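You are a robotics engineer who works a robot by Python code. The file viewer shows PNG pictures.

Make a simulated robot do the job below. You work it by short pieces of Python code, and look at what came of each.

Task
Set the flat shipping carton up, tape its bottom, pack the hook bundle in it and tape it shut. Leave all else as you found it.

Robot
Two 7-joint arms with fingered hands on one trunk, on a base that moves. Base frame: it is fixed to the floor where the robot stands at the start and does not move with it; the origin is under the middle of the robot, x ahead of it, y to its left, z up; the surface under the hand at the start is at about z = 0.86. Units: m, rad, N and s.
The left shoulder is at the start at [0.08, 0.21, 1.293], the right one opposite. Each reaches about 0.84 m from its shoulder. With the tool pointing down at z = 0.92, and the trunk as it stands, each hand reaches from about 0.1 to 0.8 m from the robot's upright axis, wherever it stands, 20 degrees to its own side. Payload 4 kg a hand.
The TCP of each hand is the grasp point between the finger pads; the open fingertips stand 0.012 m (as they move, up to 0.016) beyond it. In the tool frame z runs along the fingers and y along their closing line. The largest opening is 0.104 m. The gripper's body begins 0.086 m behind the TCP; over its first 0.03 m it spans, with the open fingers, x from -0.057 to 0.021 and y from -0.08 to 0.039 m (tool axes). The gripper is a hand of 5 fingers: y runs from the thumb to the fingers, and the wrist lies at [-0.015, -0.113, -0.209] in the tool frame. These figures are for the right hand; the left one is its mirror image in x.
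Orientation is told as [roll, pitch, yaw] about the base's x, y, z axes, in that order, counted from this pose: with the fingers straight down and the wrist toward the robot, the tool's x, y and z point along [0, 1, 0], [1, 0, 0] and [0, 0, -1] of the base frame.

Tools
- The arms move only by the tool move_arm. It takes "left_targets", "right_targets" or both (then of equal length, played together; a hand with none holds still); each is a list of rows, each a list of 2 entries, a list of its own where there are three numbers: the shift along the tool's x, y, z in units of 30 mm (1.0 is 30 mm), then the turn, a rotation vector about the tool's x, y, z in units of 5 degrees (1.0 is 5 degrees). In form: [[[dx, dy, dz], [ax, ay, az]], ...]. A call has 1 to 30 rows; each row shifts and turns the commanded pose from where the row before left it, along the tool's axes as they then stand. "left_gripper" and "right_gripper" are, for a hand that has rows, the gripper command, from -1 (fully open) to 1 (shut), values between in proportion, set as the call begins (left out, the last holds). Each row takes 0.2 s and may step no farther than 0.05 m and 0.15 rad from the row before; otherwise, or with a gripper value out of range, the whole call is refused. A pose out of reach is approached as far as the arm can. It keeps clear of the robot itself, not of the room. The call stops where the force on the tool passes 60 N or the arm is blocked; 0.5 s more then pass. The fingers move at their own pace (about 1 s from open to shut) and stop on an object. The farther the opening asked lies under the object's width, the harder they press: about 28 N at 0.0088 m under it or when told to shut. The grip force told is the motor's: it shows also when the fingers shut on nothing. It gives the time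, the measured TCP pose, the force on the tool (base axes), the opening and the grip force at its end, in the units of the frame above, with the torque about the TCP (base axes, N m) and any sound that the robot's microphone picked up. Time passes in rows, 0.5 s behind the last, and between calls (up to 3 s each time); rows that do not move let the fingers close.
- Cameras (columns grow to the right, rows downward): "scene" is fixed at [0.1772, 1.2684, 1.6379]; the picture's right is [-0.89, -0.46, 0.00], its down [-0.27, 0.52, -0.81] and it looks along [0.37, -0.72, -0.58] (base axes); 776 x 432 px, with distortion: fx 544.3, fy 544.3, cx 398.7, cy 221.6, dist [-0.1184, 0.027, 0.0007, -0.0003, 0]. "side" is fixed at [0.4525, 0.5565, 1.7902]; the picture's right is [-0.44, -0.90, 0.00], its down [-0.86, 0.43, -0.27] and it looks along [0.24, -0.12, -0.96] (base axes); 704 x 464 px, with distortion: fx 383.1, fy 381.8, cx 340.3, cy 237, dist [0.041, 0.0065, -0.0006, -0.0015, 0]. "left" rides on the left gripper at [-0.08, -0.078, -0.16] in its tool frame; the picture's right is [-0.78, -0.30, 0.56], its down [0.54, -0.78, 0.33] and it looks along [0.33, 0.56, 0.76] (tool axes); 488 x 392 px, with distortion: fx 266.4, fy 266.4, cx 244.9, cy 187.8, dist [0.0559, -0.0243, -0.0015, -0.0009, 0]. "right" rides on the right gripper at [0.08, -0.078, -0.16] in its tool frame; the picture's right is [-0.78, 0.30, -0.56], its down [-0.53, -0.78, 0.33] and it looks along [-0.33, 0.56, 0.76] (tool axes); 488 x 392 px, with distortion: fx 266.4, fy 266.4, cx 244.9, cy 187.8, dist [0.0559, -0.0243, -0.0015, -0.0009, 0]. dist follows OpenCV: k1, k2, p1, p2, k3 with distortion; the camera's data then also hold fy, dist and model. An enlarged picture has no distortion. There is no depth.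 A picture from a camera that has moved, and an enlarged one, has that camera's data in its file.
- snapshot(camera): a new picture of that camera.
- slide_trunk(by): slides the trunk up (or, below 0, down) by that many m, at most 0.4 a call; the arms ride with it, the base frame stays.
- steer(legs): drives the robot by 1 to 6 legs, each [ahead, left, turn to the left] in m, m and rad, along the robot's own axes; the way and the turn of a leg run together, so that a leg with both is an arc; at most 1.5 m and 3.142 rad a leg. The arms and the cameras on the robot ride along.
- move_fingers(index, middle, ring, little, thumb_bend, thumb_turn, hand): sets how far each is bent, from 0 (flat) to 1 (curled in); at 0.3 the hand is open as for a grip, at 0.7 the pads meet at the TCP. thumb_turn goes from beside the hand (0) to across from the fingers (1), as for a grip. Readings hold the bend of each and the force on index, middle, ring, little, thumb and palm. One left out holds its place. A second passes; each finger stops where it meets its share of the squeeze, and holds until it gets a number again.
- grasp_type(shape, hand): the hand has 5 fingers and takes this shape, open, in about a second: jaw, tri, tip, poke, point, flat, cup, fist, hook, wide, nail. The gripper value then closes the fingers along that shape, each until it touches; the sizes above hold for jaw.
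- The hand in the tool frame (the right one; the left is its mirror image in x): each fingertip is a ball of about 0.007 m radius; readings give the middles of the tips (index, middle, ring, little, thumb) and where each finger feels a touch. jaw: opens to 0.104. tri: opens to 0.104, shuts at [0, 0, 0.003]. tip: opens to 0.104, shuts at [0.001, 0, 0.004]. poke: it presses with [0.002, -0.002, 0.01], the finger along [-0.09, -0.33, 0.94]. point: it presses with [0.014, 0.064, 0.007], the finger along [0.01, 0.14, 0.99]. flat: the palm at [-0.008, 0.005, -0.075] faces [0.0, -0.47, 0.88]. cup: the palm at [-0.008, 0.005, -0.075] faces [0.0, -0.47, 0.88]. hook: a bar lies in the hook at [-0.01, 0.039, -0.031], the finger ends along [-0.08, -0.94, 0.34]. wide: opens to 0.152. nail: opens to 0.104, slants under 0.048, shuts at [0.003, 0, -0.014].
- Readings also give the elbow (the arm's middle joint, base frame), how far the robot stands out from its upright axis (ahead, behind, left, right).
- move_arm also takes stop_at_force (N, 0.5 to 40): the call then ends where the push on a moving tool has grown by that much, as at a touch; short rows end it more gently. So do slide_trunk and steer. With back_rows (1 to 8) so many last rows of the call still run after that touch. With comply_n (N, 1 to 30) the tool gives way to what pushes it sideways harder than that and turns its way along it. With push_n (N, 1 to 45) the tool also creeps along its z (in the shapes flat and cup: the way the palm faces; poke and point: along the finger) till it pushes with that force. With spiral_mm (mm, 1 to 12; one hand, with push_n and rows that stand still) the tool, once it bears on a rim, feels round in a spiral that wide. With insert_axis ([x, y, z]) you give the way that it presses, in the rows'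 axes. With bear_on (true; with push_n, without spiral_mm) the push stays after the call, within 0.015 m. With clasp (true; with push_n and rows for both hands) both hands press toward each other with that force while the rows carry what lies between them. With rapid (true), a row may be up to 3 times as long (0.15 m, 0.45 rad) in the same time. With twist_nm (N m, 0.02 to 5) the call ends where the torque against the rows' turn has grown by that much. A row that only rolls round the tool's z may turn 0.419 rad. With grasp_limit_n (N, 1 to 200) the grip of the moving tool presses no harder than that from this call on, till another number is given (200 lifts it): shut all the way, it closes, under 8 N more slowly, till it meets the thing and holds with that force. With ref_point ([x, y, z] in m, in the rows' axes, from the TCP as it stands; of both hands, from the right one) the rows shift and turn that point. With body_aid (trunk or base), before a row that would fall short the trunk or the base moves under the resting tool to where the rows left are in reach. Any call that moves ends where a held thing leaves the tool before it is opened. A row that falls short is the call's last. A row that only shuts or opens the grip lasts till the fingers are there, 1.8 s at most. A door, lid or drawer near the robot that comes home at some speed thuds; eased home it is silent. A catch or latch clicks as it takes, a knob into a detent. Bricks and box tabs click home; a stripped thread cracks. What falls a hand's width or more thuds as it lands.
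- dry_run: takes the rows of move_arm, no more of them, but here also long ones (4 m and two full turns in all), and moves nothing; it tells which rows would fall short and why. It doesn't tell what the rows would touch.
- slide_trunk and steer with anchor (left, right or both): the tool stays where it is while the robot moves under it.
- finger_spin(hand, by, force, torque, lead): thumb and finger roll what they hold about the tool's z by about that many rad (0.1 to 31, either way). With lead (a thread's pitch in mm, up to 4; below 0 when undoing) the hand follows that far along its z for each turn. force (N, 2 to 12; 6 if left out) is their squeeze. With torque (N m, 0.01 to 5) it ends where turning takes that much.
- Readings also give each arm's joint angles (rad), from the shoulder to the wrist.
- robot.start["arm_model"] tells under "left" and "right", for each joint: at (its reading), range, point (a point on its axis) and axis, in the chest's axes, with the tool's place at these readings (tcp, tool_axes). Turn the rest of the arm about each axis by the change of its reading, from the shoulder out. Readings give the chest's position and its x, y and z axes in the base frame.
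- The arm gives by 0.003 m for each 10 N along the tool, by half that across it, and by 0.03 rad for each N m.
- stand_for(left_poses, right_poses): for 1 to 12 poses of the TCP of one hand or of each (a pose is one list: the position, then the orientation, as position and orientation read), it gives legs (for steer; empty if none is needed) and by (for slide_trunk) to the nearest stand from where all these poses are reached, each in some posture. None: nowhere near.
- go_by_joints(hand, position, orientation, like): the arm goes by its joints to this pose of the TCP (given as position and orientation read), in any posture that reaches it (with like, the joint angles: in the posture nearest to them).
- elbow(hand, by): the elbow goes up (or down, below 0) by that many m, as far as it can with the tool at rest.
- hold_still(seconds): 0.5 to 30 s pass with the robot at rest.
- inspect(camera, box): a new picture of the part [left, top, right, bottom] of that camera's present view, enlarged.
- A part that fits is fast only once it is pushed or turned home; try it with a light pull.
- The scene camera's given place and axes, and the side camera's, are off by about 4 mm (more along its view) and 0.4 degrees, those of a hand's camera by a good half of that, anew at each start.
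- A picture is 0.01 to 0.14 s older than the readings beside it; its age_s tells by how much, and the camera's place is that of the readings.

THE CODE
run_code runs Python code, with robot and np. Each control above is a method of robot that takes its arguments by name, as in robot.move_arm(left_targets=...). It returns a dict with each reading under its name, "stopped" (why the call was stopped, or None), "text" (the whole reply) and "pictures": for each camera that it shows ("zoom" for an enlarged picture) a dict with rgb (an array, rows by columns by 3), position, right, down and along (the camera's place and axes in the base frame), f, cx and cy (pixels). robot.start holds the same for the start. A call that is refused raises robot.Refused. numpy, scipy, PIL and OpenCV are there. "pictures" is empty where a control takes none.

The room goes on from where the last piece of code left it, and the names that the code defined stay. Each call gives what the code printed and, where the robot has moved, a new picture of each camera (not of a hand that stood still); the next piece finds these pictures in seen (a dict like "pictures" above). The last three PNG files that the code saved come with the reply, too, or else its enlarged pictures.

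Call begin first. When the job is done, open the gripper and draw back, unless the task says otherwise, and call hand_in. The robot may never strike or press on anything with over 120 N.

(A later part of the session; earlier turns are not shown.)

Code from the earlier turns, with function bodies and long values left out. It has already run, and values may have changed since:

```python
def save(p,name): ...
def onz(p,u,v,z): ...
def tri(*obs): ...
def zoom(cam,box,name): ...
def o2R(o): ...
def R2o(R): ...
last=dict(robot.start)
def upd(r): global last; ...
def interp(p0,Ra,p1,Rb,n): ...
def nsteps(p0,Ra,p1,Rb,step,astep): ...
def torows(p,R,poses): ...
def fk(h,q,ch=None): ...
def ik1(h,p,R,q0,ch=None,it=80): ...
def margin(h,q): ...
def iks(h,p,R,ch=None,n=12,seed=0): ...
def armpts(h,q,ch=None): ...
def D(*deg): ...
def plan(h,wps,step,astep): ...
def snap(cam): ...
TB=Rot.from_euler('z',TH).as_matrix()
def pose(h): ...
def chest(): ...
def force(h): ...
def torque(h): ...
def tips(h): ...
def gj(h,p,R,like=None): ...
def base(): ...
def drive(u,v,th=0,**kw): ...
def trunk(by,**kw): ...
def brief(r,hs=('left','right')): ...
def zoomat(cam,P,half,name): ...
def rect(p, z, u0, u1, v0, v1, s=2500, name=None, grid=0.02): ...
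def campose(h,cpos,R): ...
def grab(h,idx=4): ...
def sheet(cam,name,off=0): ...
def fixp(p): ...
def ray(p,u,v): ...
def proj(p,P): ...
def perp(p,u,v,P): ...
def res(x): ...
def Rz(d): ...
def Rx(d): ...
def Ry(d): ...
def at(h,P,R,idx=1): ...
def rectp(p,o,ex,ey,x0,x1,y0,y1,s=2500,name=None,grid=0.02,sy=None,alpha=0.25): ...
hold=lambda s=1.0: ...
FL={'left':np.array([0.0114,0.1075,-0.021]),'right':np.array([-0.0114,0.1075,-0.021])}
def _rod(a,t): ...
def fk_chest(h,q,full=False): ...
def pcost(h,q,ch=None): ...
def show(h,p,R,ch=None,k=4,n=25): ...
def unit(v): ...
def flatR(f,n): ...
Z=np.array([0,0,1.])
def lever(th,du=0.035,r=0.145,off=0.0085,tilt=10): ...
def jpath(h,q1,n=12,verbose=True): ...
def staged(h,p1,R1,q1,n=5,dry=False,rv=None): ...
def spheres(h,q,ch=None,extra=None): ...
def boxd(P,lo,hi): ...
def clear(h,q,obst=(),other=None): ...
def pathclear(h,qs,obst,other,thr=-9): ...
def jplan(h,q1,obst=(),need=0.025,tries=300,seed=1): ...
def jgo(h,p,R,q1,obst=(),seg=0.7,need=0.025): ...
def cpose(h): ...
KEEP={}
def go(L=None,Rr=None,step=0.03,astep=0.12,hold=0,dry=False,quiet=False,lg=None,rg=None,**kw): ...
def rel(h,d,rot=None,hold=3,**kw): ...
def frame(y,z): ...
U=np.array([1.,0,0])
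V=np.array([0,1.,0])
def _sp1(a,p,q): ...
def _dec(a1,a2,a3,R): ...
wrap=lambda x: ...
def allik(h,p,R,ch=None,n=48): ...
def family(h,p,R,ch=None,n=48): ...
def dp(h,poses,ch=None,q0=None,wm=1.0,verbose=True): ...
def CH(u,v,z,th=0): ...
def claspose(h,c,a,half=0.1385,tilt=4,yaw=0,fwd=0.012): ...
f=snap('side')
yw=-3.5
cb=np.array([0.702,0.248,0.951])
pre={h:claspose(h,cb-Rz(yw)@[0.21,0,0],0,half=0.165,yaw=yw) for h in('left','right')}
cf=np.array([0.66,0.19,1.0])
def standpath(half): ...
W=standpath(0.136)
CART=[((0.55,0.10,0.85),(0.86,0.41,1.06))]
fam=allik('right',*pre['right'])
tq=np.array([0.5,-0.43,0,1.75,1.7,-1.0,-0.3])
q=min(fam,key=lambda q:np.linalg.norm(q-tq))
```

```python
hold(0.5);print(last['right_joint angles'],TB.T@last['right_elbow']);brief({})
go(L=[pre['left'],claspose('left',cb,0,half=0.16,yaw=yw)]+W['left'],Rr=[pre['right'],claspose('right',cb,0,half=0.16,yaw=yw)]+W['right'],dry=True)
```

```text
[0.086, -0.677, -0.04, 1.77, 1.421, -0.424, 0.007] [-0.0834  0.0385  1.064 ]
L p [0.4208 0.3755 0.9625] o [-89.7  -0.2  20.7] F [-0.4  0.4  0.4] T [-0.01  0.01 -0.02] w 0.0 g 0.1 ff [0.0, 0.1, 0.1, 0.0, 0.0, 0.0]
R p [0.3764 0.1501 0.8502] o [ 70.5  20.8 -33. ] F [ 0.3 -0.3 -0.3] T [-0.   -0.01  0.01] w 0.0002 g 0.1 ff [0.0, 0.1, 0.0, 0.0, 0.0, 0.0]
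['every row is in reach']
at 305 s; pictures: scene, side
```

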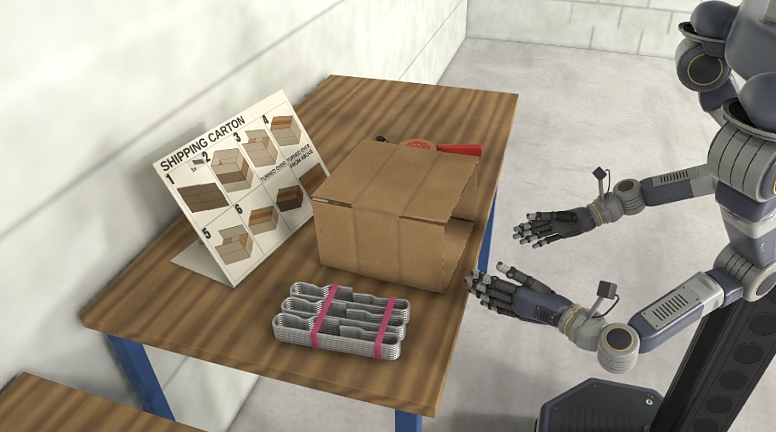

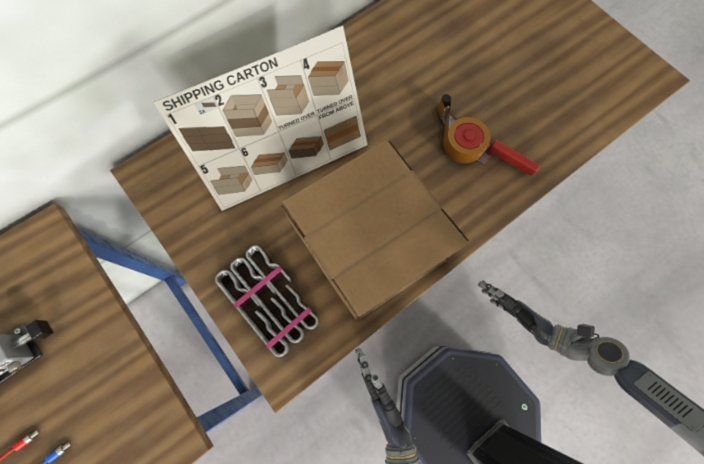

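```python
go(Rr=pre['right'],quiet=True)
go(L=claspose('left',cb,0,half=0.158,yaw=yw),Rr=claspose('right',cb,0,half=0.158,yaw=yw),step=0.02,hold=1)
KEEP.update(left=True,right=True)
for half in(0.146,0.141,0.138,0.135,0.132,0.129,0.126):
    go(L=claspose('left',cb,0,half=half,yaw=yw),Rr=claspose('right',cb,0,half=half,yaw=yw),step=0.004,hold=3,quiet=True)
    print(half,force('left').round(1),last['left_finger forces'],force('right').round(1),last['right_finger forces'])
    if force('left')[1]-force('right')[1]>10: break
print(last['left_joint angles'],last['right_joint angles'])
```

```text
L p [0.6315 0.3554 0.9637] o [-90.2   0.1  20.6] F [-0.2 -0.6  0.4] T [-0.   -0.02 -0.01] w 0.0 g 0.0 ff [0.1, 0.0, 0.0, 0.1, 0.0, 0.0]
R p [0.6174 0.1512 0.9606] o [ 90.    0.3 -27.4] F [0.3 0.6 0.1] T [-0.02  0.    0.  ] w 0.0002 g 0.0 ff [0.0, 0.0, 0.0, 0.0, 0.1, 0.0]
stops so far 1
0.146 [0.3 0.4 0.7] [0.0, 0.0, 0.0, 0.0, 0.1, 0.1] [-0.3  0.7  0.1] [0.1, 0.1, 0.1, 0.0, 0.0, 0.0]
0.141 [ 0.4 -0.8  0.4] [0.2, 0.0, 0.1, 0.0, 0.0, 0.0] [ 0.  -0.8 -1.1] [0.1, 0.1, 0.1, 0.0, 0.0, 0.0]
0.138 [-0.8  1.6 -0.5] [0.9, 0.6, 0.2, 0.0, 0.0, 0.1] [ 0.1 -2.5 -1. ] [0.0, 1.2, 0.9, 0.1, 0.1, 0.0]
0.135 [0.  4.1 0.3] [2.1, 1.1, 0.9, 0.4, 0.0, 0.1] [ 0.  -4.9 -0.9] [0.8, 1.6, 2.4, 0.0, 0.0, 0.0]
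  !! off left 0.0062 0.02
0.132 [ 1.2  6.6 -0.2] [2.1, 1.9, 2.4, 0.5, 0.2, 0.0] [ 0.  -7.5  0.7] [1.5, 2.6, 2.9, 0.0, 0.1, 0.1]
[0.475, 0.188, -0.428, 1.206, 1.92, -0.642, -0.332] [0.176, 0.068, -0.271, 1.319, 2.072, -0.38, -0.511]
at 316 s; pictures: scene, right, left, side
```

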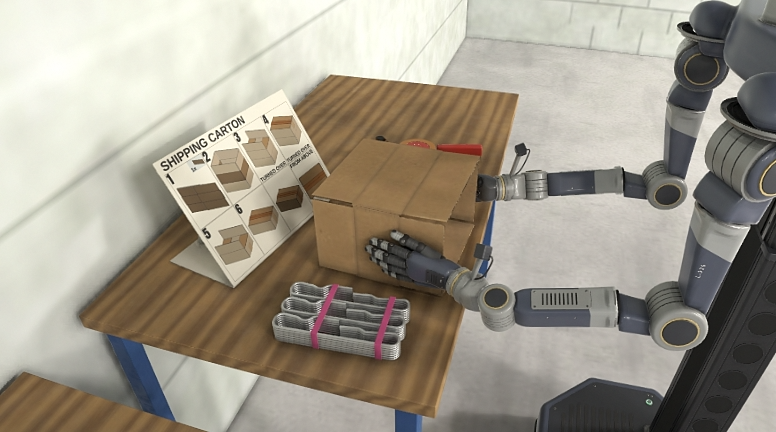

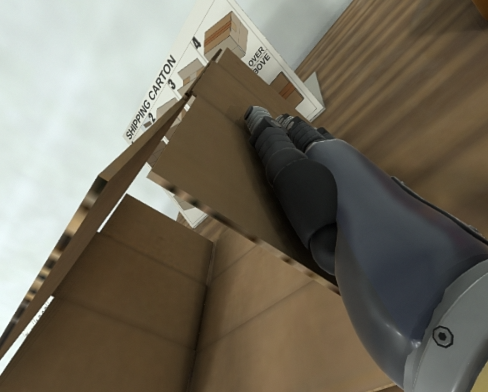

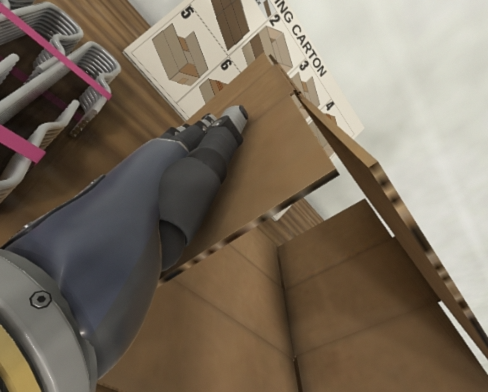

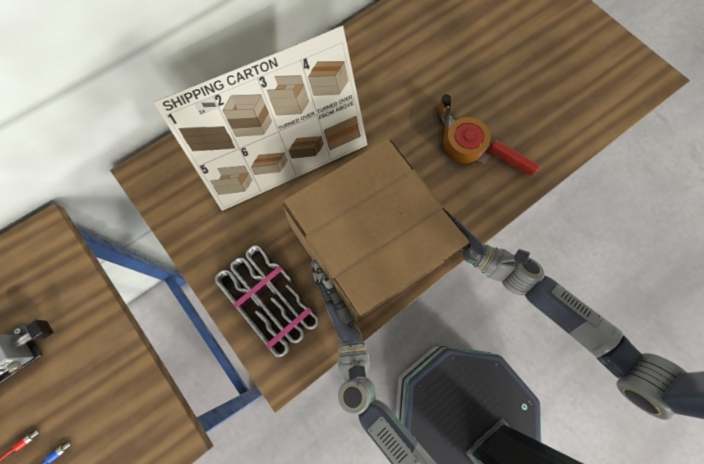

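```python
W=standpath(0.132)
r=go(L=W['left'],Rr=W['right'],dry=True)
if 'every row' in r['text']:
    go(L=W['left'][:3],Rr=W['right'][:3],step=0.012,astep=0.05)
    save(snap('scene'),'a.png')
    go(L=W['left'][3:],Rr=W['right'][3:],step=0.012,astep=0.05,hold=2)
    print(last['left_joint angles'],last['right_joint angles'])
```

```text
['every row is in reach']
L p [0.6096 0.3116 1.1046] o [-73.5  31.2  28.3] F [-0.1  6.7 -0.6] T [0.35 0.   0.35] w 0.0962 g 0.1 ff [1.8, 2.6, 1.8, 0.1, 0.0, 0.0]
R p [0.6024 0.1513 1.1027] o [ 73.   31.5 -32. ] F [ 0.6 -6.6 -1. ] T [-0.3   0.06 -0.4 ] w 0.0961 g 0.1 ff [1.1, 3.9, 1.5, 0.0, 0.1, 0.1]
stops so far 1
L p [0.6741 0.2714 1.0911] o [-0.3 64.9 89.8] F [-1.4  8.4 -0.7] T [ 0.64  0.02 -0.06] w 0.0962 g 0.0 ff [1.8, 4.4, 1.8, 0.1, 0.0, 0.0]
R p [0.6718 0.1091 1.0903] o [ -0.7  64.3 -90.8] F [-0.  -8.2 -0.7] T [-0.64 -0.    0.07] w 0.0961 g 0.0 ff [2.2, 4.3, 1.5, 0.0, 0.0, 0.0]
stops so far 1
  !! off left 0.0062 0.02
[0.126, 1.201, -0.466, 0.824, 0.951, -1.789, 1.951] [0.169, 1.169, -0.18, 0.819, 0.695, -1.941, 1.747]
at 325 s; pictures: scene, right, left, side, a.png
```

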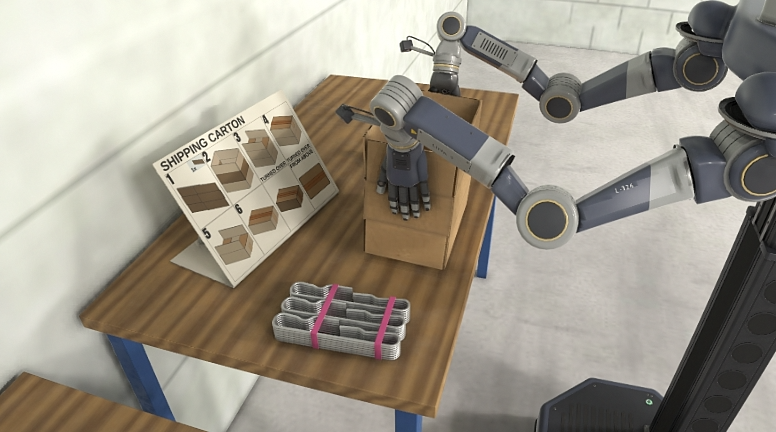

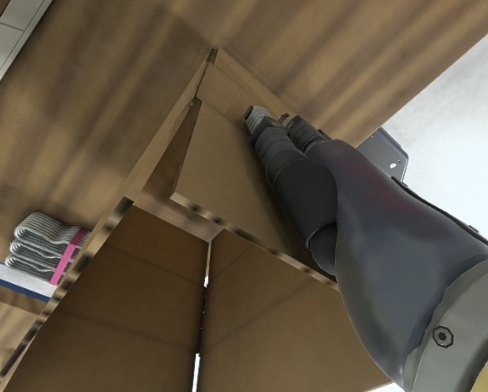

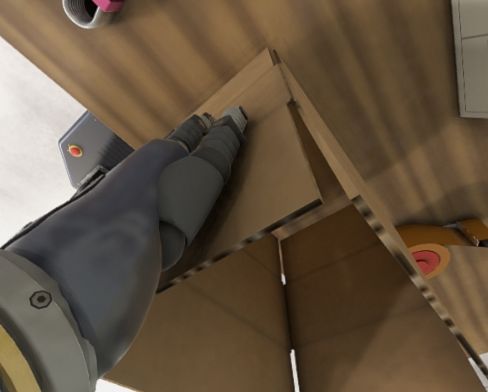

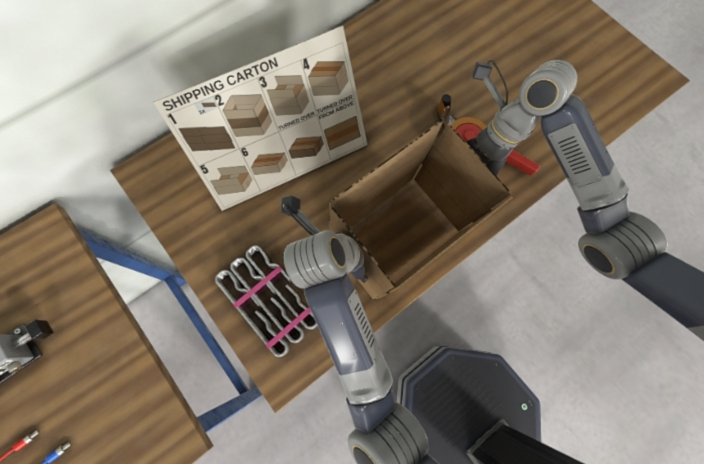

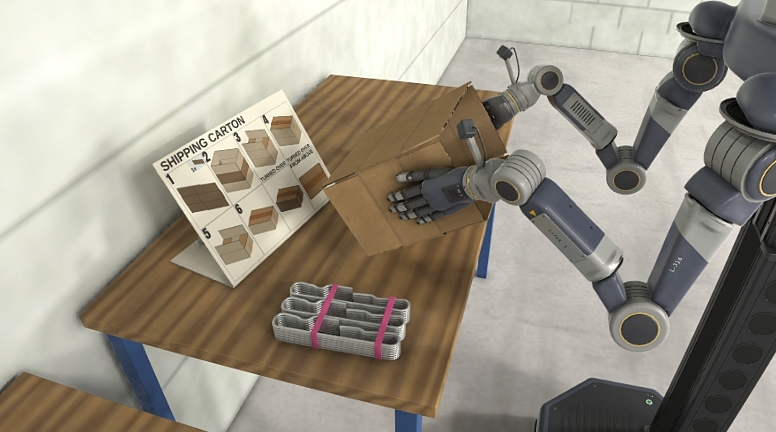

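```python
for dz in(0.004,0.0,-0.002,-0.004,-0.006):
    go(L=claspose('left',cf+[0,0,dz],90,half=0.132),Rr=claspose('right',cf+[0,0,dz],90,half=0.132),step=0.004,hold=3,quiet=True)
    fz=force('left')[2]+force('right')[2];print(dz,force('left').round(1),force('right').round(1))
    if fz>1.0: break
go(L=claspose('left',cf+[0,0,dz],90,half=0.17),Rr=claspose('right',cf+[0,0,dz],90,half=0.17),step=0.005,hold=1)
KEEP.clear()
trunk(0.16)
z1=zoomat('scene',[0.66,0.19,1.0],110,'b.png');z2=zoomat('side',[0.66,0.19,1.08],100,'c.png')
rect(snap('side'),1.139,0.50,0.82,-0.02,0.40,s=2000,name='a.png',grid=0.02)
```

```text
0.004 [ 0.1  7.5 -0.9] [-0.2 -7.9  0. ]
0.0 [-0.8  7.8  0.3] [-0.2 -8.4 -0.6]
-0.002 [0.7 8.7 0.9] [ 0.9 -8.1 -0.9]
-0.004 [0.3 8.5 1.8] [-0.2 -8.7  2. ]
L p [0.6721 0.3028 1.0757] o [ 0.1 66.3 90. ] F [ 0.4  0.  -0.2] T [-0.02 -0.02  0.06] w 0.0957 g 0.1 ff [0.1, 0.0, 0.0, 0.0, 0.0, 0.0]
R p [0.6717 0.0773 1.0719] o [ -0.5  65.7 -90.6] F [0.7 0.1 1.2] T [-0.01  0.    0.03] w 0.0961 g 0.0 ff [0.0, 0.0, 0.0, 0.0, 0.1, 0.0]
stops so far 1
chest [0.046  0.2319 1.444 ] None
at 335 s; pictures: scene, right, left, side, b.png, c.png, a.png
```

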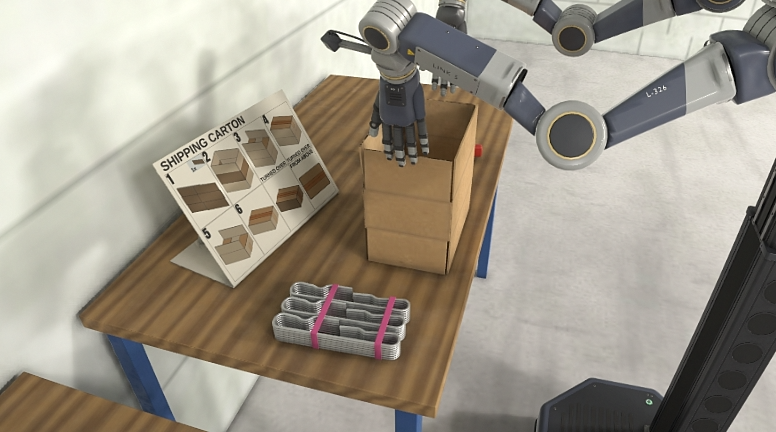

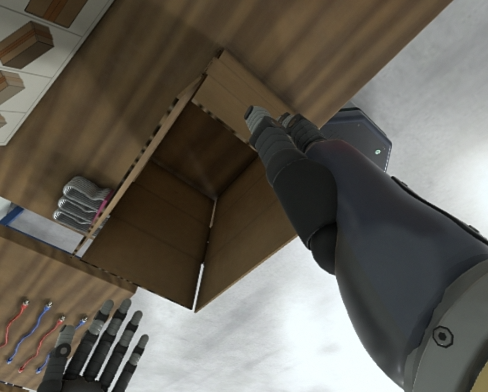

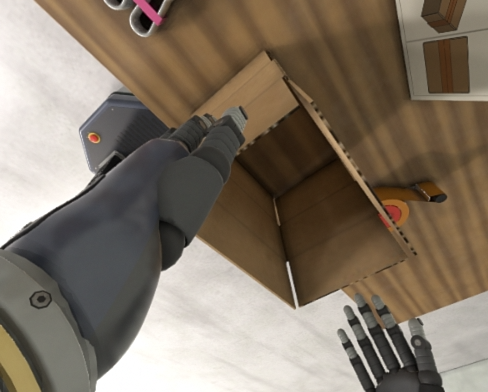

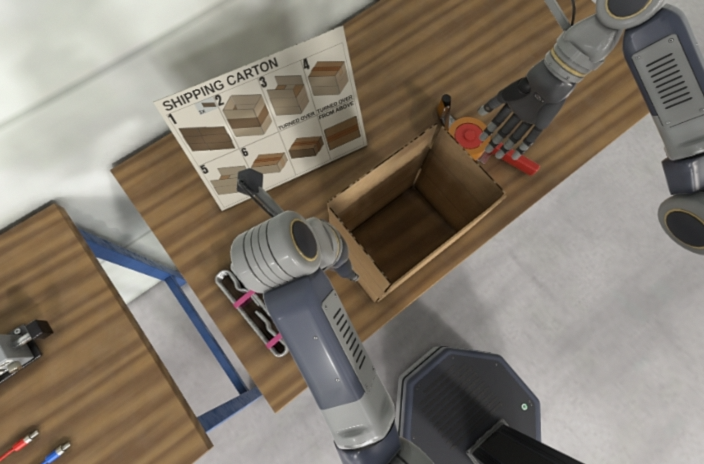

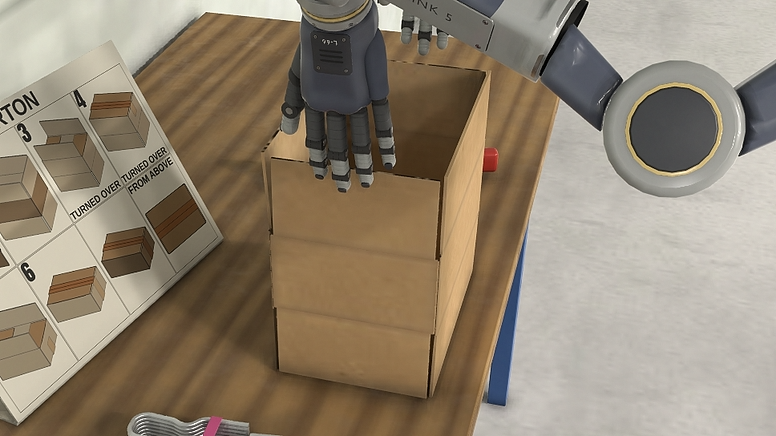

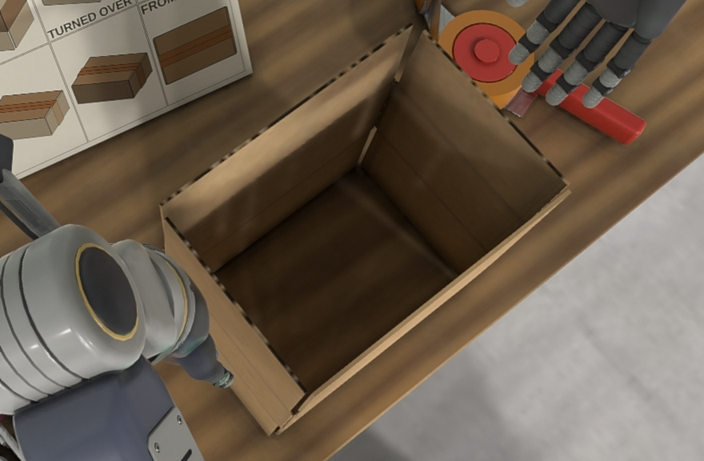

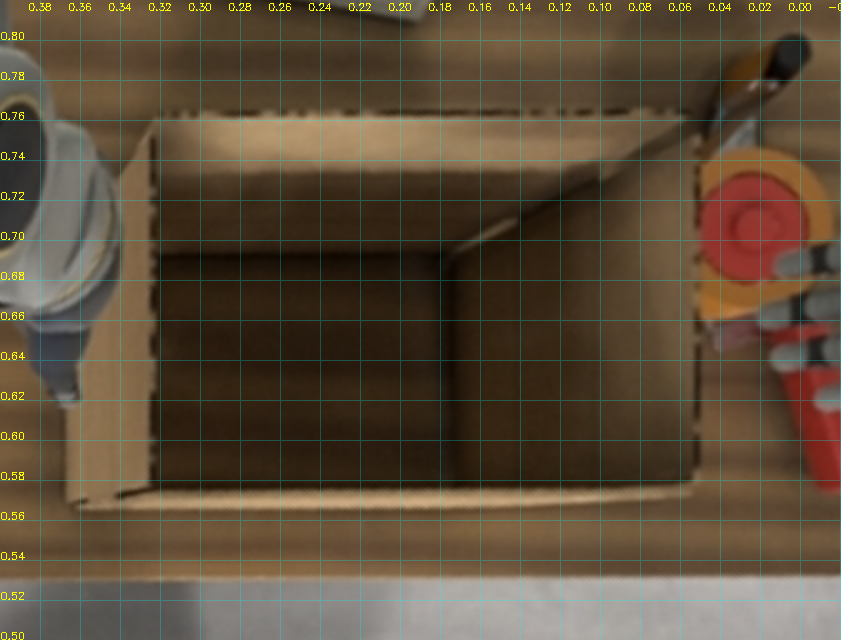

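```python
BX=dict(c=np.array([0.666,0.188,0]),yaw=0.0,zh=1.048)
def shortpose(h,phi,r=0.066,off=0.0086,tilt=3,pitch=90,du=0.0):
    sg=1 if h=='left' else -1; Q=Rz(BX['yaw']); out=Q@(sg*V); t=np.radians(phi)
    P=BX['c']+Z*BX['zh']+out*0.136+r*(-out*np.sin(t)+Z*np.cos(t))+off*(out*np.cos(t)+Z*np.sin(t))+Q@U*du
    n=-sg*V; f=U*np.cos(np.radians(tilt))+n*np.sin(np.radians(tilt))
    return at(h,P,Q@Ry(pitch)@flatR(f,n),FL[h])
def both(fn,*a,**k): return dict(L=fn('left',*a,**k),Rr=fn('right',*a,**k))
def rep(tag): print(tag,'L',force('left').round(1),last['left_finger forces'],'R',force('right').round(1),last['right_finger forces'])
go(**both(shortpose,0,off=0.02,pitch=85),step=0.01,hold=1)
KEEP.update(left=True,right=True)
for phi in(0,10,20,35,50,65,80,90):
    r=go(**both(shortpose,phi,pitch=85),step=0.005,hold=3,quiet=True);rep(phi)
    if r['stopped'] or max(np.linalg.norm(force('left')),np.linalg.norm(force('right')))>12: break
```

```text
L p [0.6688 0.2783 1.2022] o [-11.5  64.3  79.4] F [-0.  -0.2 -0.1] T [ 0.03 -0.02  0.03] w 0.0957 g 0.0 ff [0.0, 0.1, 0.0, 0.0, 0.0, 0.0]
R p [0.6695 0.0954 1.2043] o [ 11.1  64.4 -79.8] F [ 0.3  0.  -0.1] T [ 0.03 -0.01 -0.04] w 0.0961 g 0.0 ff [0.1, 0.0, 0.1, 0.0, 0.0, 0.1]
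stops so far 1
0 L [0.2 1.1 0.1] [0.3, 0.4, 0.2, 0.1, 0.0, 0.0] R [-0.5 -0.2 -0.4] [0.2, 0.3, 0.1, 0.1, 0.0, 0.0]
10 L [ 0.3  2.7 -1.4] [1.9, 0.4, 0.0, 0.1, 0.0, 0.1] R [ 0.5 -2.4 -0.4] [0.4, 1.8, 0.3, 0.0, 0.0, 0.1]
20 L [ 0.5  3.6 -1.1] [0.1, 2.7, 0.9, 0.0, 0.0, 0.0] R [-0.5 -4.8 -0.3] [0.0, 3.6, 0.0, 0.0, 0.0, 0.0]
35 L [-0.2  4.5  0.4] [0.0, 4.4, 0.1, 0.0, 0.0, 0.1] R [-0.9 -4.8 -0.4] [0.1, 4.3, 0.1, 0.1, 0.0, 0.0]
50 L [0.2 4.1 1.8] [0.0, 3.8, 0.1, 0.1, 0.0, 0.1] R [-0.4 -3.5  1. ] [0.1, 3.8, 0.0, 0.0, 0.1, 0.1]
65 L [-0.8  3.1  1.9] [0.0, 3.7, 0.1, 0.0, 0.0, 0.0] R [-0.2 -3.5  2.3] [0.0, 3.6, 0.0, 0.1, 0.0, 0.0]
80 L [-0.   2.9  2.8] [0.0, 3.4, 0.1, 0.0, 0.1, 0.1] R [-0.3 -2.   2. ] [0.1, 3.4, 0.1, 0.0, 0.0, 0.0]
90 L [-0.6  1.   2.3] [0.1, 3.1, 0.0, 0.0, 0.1, 0.0] R [-0.  -2.2  3.3] [0.0, 3.1, 0.0, 0.1, 0.0, 0.0]
at 350 s; pictures: scene, right, left, side
```

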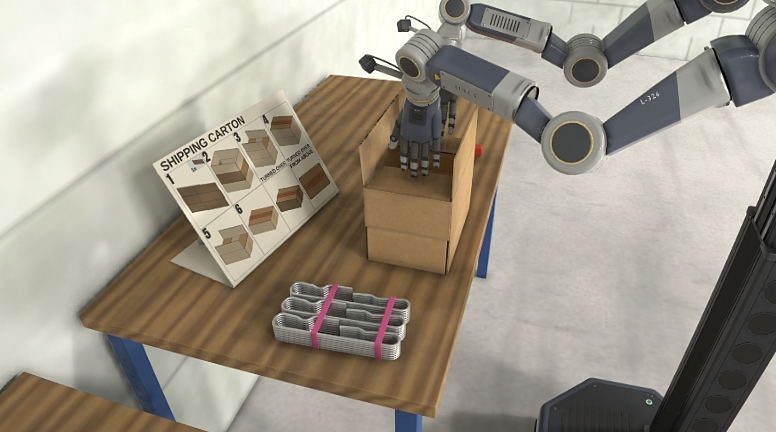

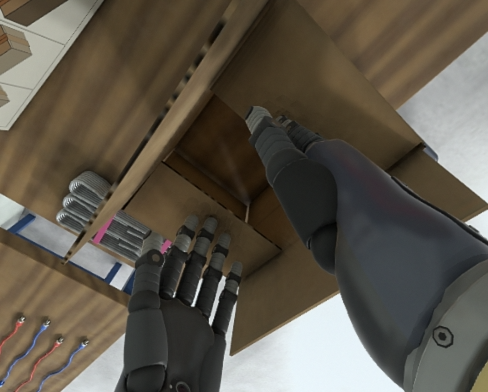

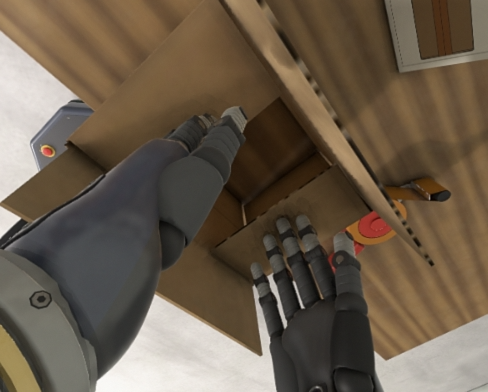

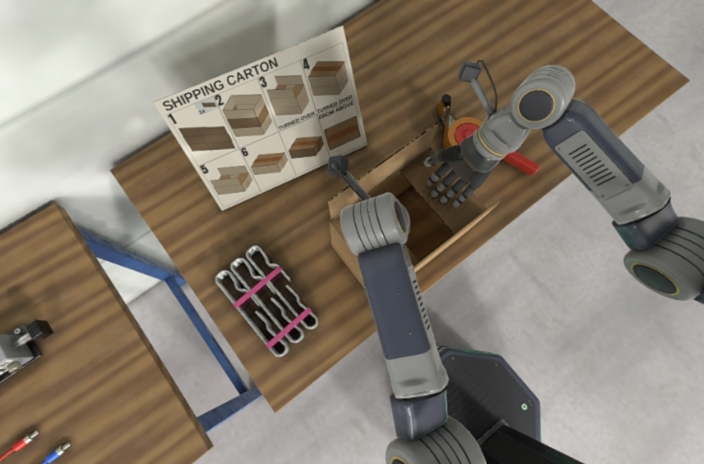

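```python
for phi in(102,115,105,95,85,75,65,55):
    r=go(**both(shortpose,phi,pitch=85),step=0.005,hold=3,quiet=True);rep(phi)
    if r['stopped'] or max(np.linalg.norm(force('left')),np.linalg.norm(force('right')))>12: break
    if max(last['left_finger forces']+last['right_finger forces'])<0.25: break
save(snap('right'),'a.png')
```

```text
102 L [ 0.5 -1.6  2.3] [0.0, 2.8, 0.0, 0.0, 0.0, 0.0] R [-0.5 -0.5  2.4] [0.0, 2.9, 0.0, 0.0, 0.0, 0.1]
115 L [ 1.5 -3.6  2.6] [0.1, 3.1, 0.1, 0.0, 0.0, 0.0] R [ 0.6 -0.3  2.6] [0.1, 2.3, 0.0, 0.0, 0.0, 0.1]
105 L [-1.1  0.1  2. ] [0.0, 1.8, 0.1, 0.0, 0.0, 0.1] R [-0.7  1.1  2.2] [0.0, 2.6, 0.0, 0.1, 0.0, 0.1]
95 L [ 0.2 -0.   1.3] [0.0, 1.5, 0.0, 0.0, 0.0, 0.0] R [0.3 0.1 0.8] [0.0, 1.0, 0.1, 0.0, 0.0, 0.0]
85 L [-0.6 -0.2  0.4] [0.0, 0.6, 0.1, 0.1, 0.0, 0.0] R [0.3 0.5 0.6] [0.0, 0.8, 0.1, 0.0, 0.1, 0.1]
75 L [0.7 0.4 0. ] [0.2, 0.0, 0.0, 0.1, 0.0, 0.0] R [ 0.3  0.3 -0.2] [0.0, 0.0, 0.1, 0.0, 0.0, 0.0]
at 360 s; pictures: scene, right, left, side, a.png
```

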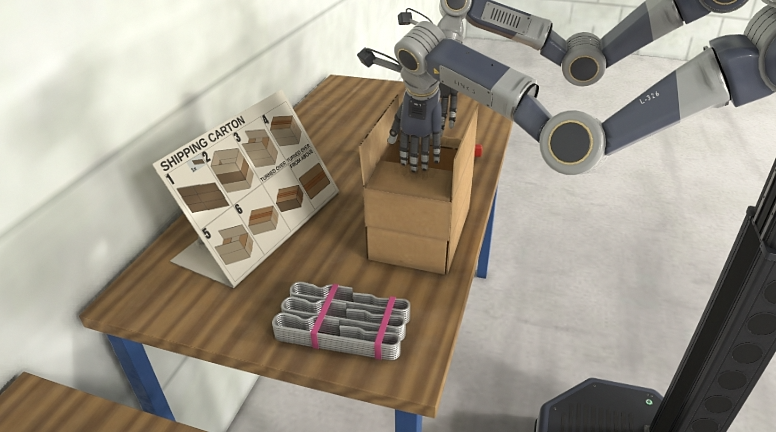

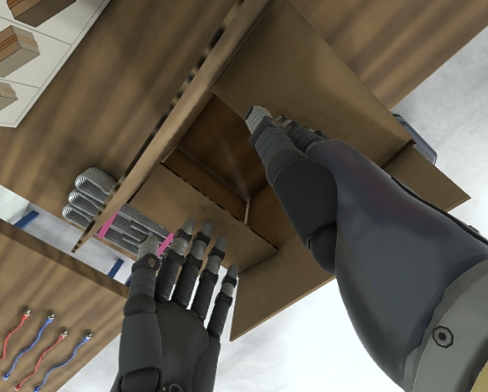

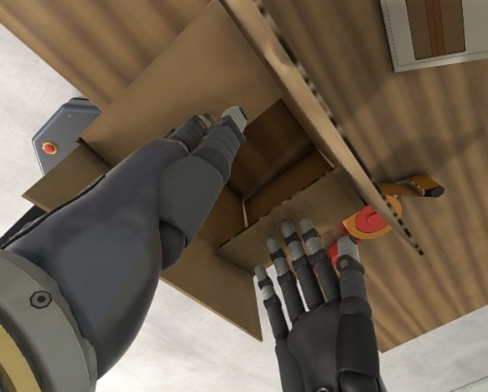

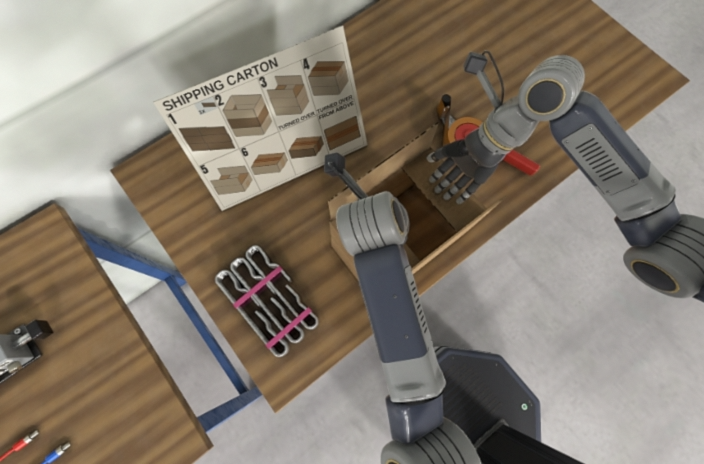

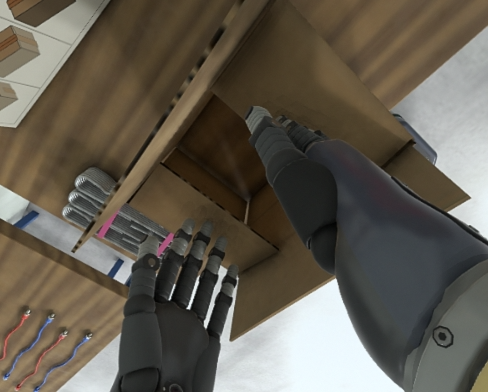

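```python
go(**both(shortpose,95,pitch=85),step=0.008,quiet=True)
go(**both(shortpose,115,pitch=85),step=0.005,hold=3,quiet=True);rep(0)
for t in(5,10,30):
    hold(t);rep(t)
for phi in(105,95,88,81,74,65):
    r=go(**both(shortpose,phi,pitch=85),step=0.005,hold=3,quiet=True);rep(phi)
    if max(last['left_finger forces']+last['right_finger forces'])<0.25: break
```

```text
0 L [-0.4 -0.4  1.8] [0.1, 2.6, 0.0, 0.0, 0.1, 0.0] R [-0.   1.3  2.7] [0.0, 2.4, 0.0, 0.0, 0.0, 0.0]
5 L [ 0.2 -0.   2.9] [0.0, 2.0, 0.0, 0.0, 0.0, 0.1] R [-1.3  1.4  2.2] [0.1, 2.2, 0.0, 0.0, 0.1, 0.0]
10 L [ 0.1 -0.7  2. ] [0.1, 1.7, 0.1, 0.0, 0.0, 0.0] R [0.  1.1 0.8] [0.0, 1.7, 0.0, 0.0, 0.1, 0.1]
30 L [ 0.3 -0.6  0.8] [0.1, 1.6, 0.0, 0.0, 0.0, 0.0] R [0.5 0.8 1.8] [0.0, 2.2, 0.1, 0.0, 0.1, 0.0]
105 L [-0.5 -0.3  0.8] [0.1, 1.5, 0.1, 0.0, 0.1, 0.1] R [-0.4  0.3  1.8] [0.1, 0.7, 0.1, 0.1, 0.0, 0.1]
95 L [-0.   0.8  1.3] [0.1, 0.5, 0.0, 0.1, 0.0, 0.0] R [-0.5 -0.2  0.2] [0.0, 0.3, 0.0, 0.0, 0.1, 0.0]
88 L [ 0.5 -0.5 -0.3] [0.1, 0.0, 0.0, 0.0, 0.0, 0.0] R [-0.2 -0.1 -0.6] [0.0, 0.0, 0.0, 0.1, 0.0, 0.0]
at 412 s; pictures: scene, right, left, side
```

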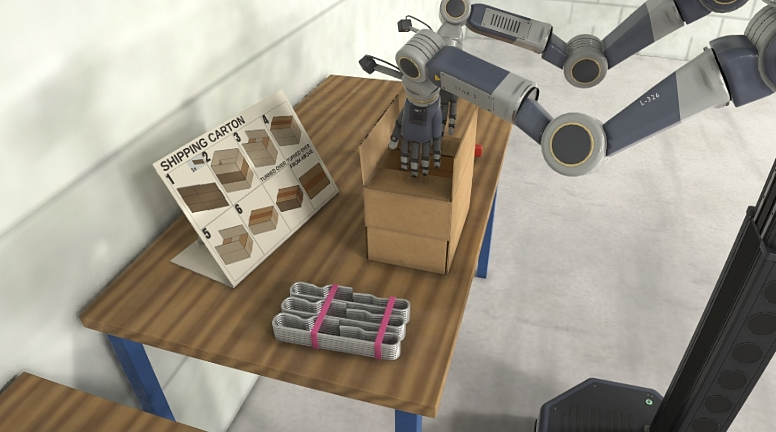

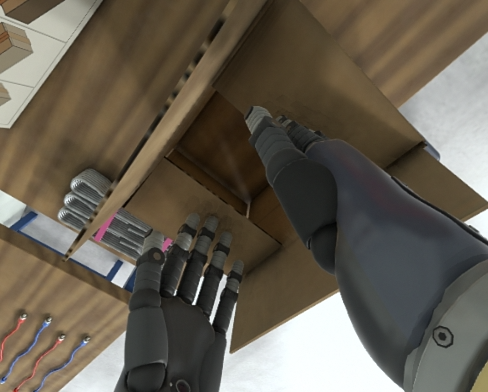

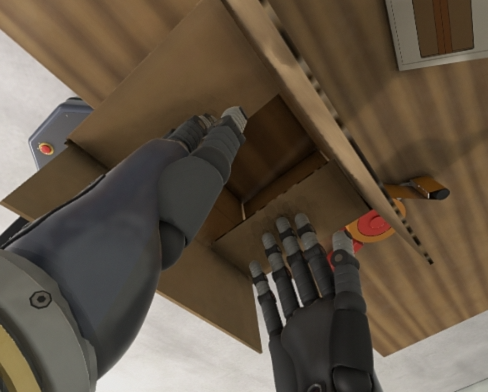

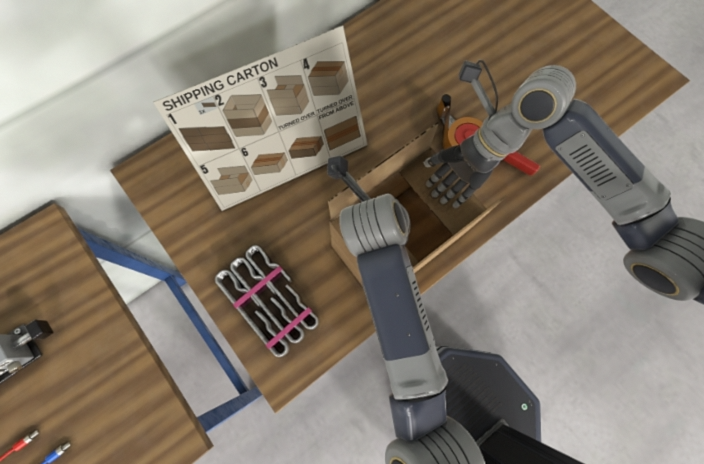

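```python
KEEP.clear()
pl,_=pose('left');pr,_=pose('right')
go(L=[(pl+[0,0,0.11],None),([0.50,0.50,1.22],D(0,10,0))],Rr=[(pr+[0,0,0.11],None),([0.58,0.02,1.24],D(0,10,0))],dry=True)
go(L=[(pl+[0,0,0.11],None),([0.50,0.50,1.22],D(0,10,0))],Rr=[(pr+[0,0,0.11],None),([0.58,0.02,1.24],D(0,10,0))])
upd(robot.grasp_type(shape='jaw',hand='right'))
drive(0.12,0.22,0)
print(last['left_joint angles'],last['right_joint angles'],TB.T@last['left_elbow'],TB.T@last['right_elbow'])
rect(snap('side'),1.139,0.50,0.82,-0.02,0.40,s=2000,name='a.png',grid=0.02)
```

```text
['every row is in reach']
L p [0.4983 0.5016 1.2208] o [ 0.1 10.   0.3] F [-0.4  0.1 -0.6] T [-0.02  0.    0.  ] w 0.0962 g 0.1 ff [0.1, 0.0, 0.0, 0.0, 0.0, 0.0]
R p [0.5782 0.0189 1.2391] o [-0.1 10.3  0. ] F [-0.1  0.2 -0.1] T [-0.02 -0.01  0.  ] w 0.0 g 0.1 ff [0.0, 0.0, 0.0, 0.0, 0.0, 0.0]
stops so far 1
base [ 0.1174  0.217  -0.001 ] None
[1.094, 1.054, -1.157, 1.93, 0.901, -1.696, 0.531] [0.569, 0.97, -0.744, 1.644, 0.585, -1.852, 0.405] [0.3004 0.6639 1.2909] [ 0.3867 -0.1321  1.2603]
at 420 s; pictures: scene, right, left, side, a.png
```

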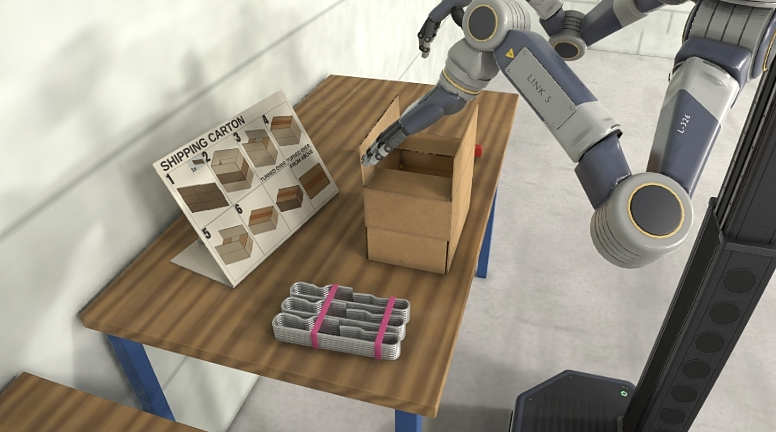

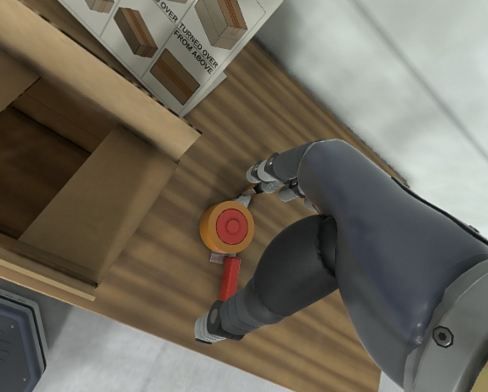

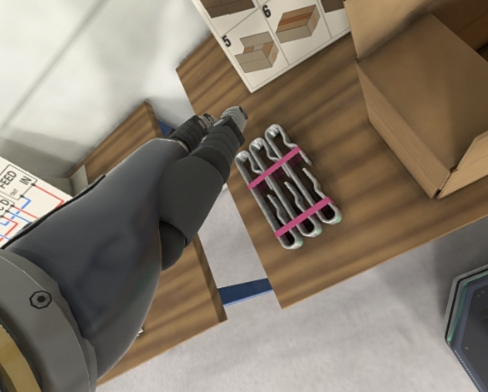

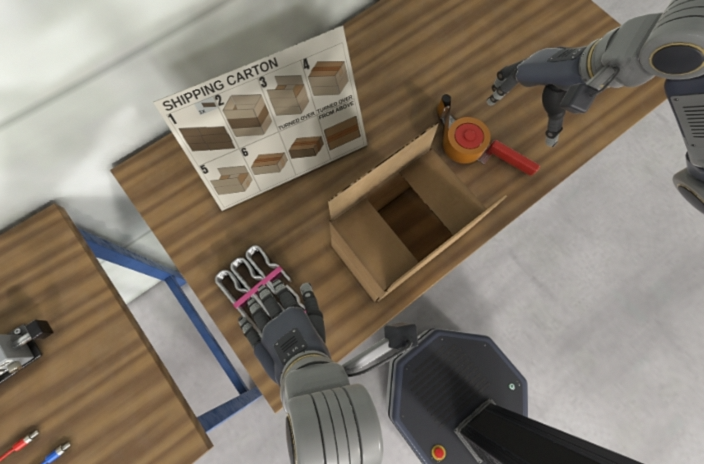

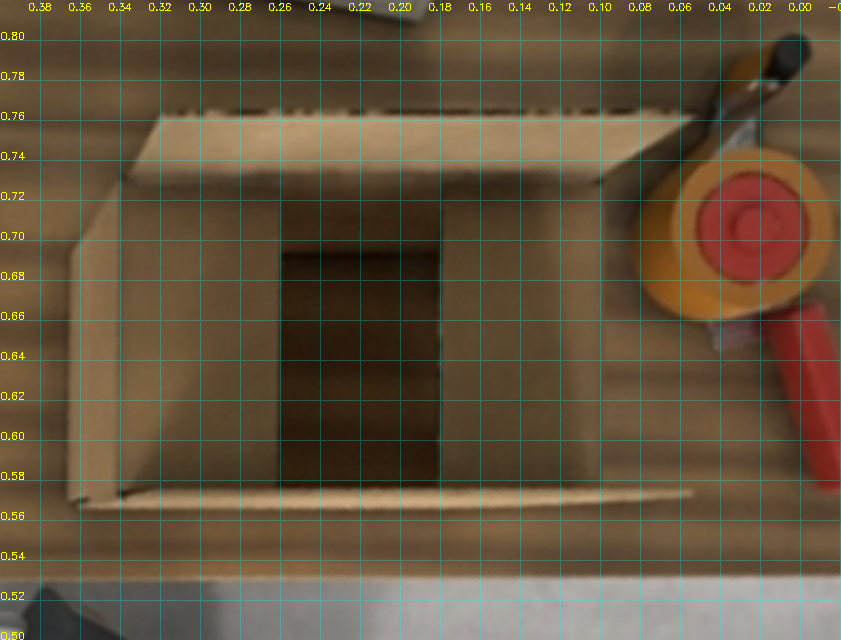

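```python
go(Rr=[([0.761,0.195,1.19],D(0,0,0))],rg=-0.1,hold=2,quiet=True)
go(Rr=[([0.761,0.195,1.112],D(0,0,0))],step=0.015,hold=1)
go(Rr=(None,None),rg=1,hold=4,grasp_limit_n=20);print(tips('right'))
KEEP['right']=True
p,R=cpose('right');c0=np.array([0.666,0.188,0]);c1=np.array([0.695,0.19,0])
WR=[(c0+(c1-c0)*f+Rz(-90*f)@(p-c0),Rz(-90*f)@R) for f in np.linspace(0,1,28)[1:]]
r=go(Rr=WR,dry=True)
if 'every row' in r['text']: go(Rr=WR,hold=2)
```

```text
R p [0.7603 0.1943 1.1108] o [ 0.   0.1 -0.1] F [ 0.1 -0.1 -0.2] T [-0.01 -0.01  0.  ] w 0.0578 g 0.0 ff [0.1, 0.1, 0.0, 0.0, 0.1, 0.0]
stops so far 1
R p [0.76   0.1937 1.1119] o [ 0.  -0.2  0. ] F [1.1 0.1 0.6] T [ 0.03  0.01 -0.03] w 0.0 g 20.4 ff [14.1, 2.8, 1.9, 0.7, 19.3, 0.0]
stops so far 1
[[0.7626 0.2021 1.1072]
 [0.763  0.1825 1.1098]
 [0.7619 0.1655 1.1114]
 [0.7627 0.1516 1.1232]
 [0.7502 0.1946 1.1093]]
['every row is in reach']
R p [0.7    0.0961 1.1124] o [  0.4   0.1 -89.6] F [ 0.7 -0.5  2.1] T [ 0.05 -0.03  0.09] w 0.0 g 20.1 ff [12.3, 3.6, 1.8, 2.4, 20.0, 0.1]
stops so far 1
at 436 s; pictures: scene, right, side
```

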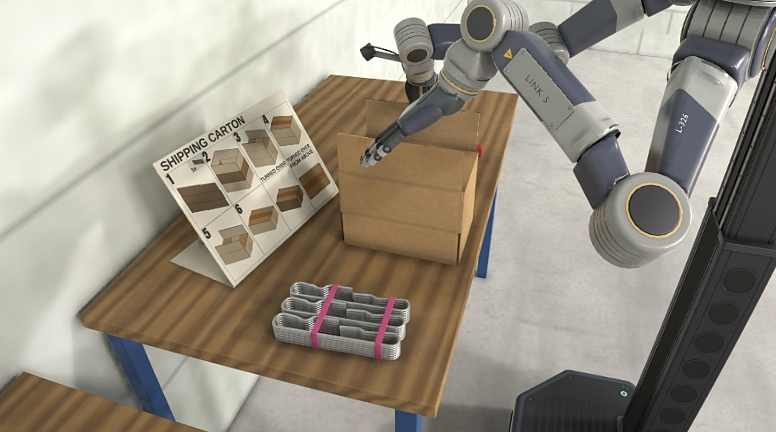

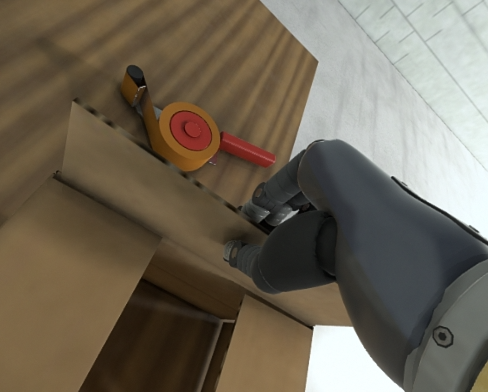

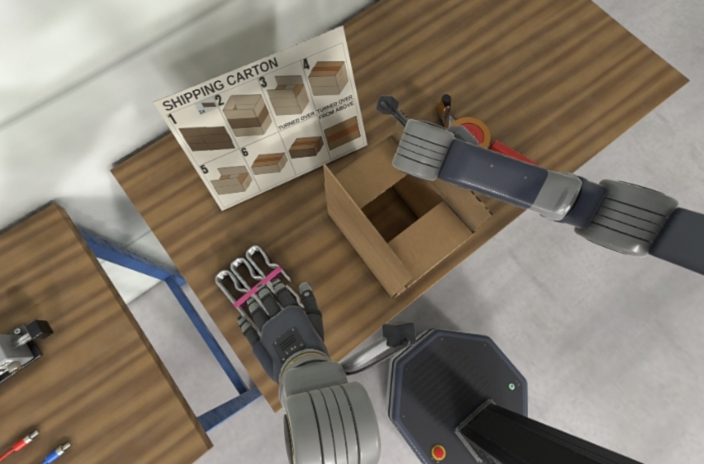

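```python
go(Rr=(None,None),rg=-0.2,hold=3,quiet=True,grasp_limit_n=200);KEEP.clear()
p,R=pose('right');go(Rr=[(p+[0,0,0.07],None),(p+[-0.02,-0.08,0.13],None)],quiet=True)
upd(robot.grasp_type(shape='flat',hand='right'))
def longpose(h,phi,r=0.064,off=0.0086,tilt=None,pitch=80,du=0.0,dz=0):
    sg=1 if h=='left' else -1; Q=Rz(BX['yaw']); out=Q@(sg*V); t=np.radians(phi); tilt=3+0.3*phi if tilt is None else tilt
    P=BX['c']+Z*(BX['zh']+0.003+dz)+out*0.091+r*(-out*np.sin(t)+Z*np.cos(t))+off*(out*np.cos(t)+Z*np.sin(t))+Q@U*du
    n=-sg*V; f=U*np.cos(np.radians(tilt))+n*np.sin(np.radians(tilt))
    return at(h,P,Q@Ry(pitch)@flatR(f,n),FL[h])
BX['c']=np.array([0.695,0.19,0])
go(Rr=longpose('right',0,off=0.08,dz=0.03),quiet=True)
rect(snap('side'),1.139,0.52,0.88,0.02,0.36,s=2000,name='a.png',grid=0.02)
go(L=longpose('left',0,off=0.08,dz=0.03),dry=True)
```

```text
['every row is in reach']
at 444 s; pictures: scene, right, side, a.png
```

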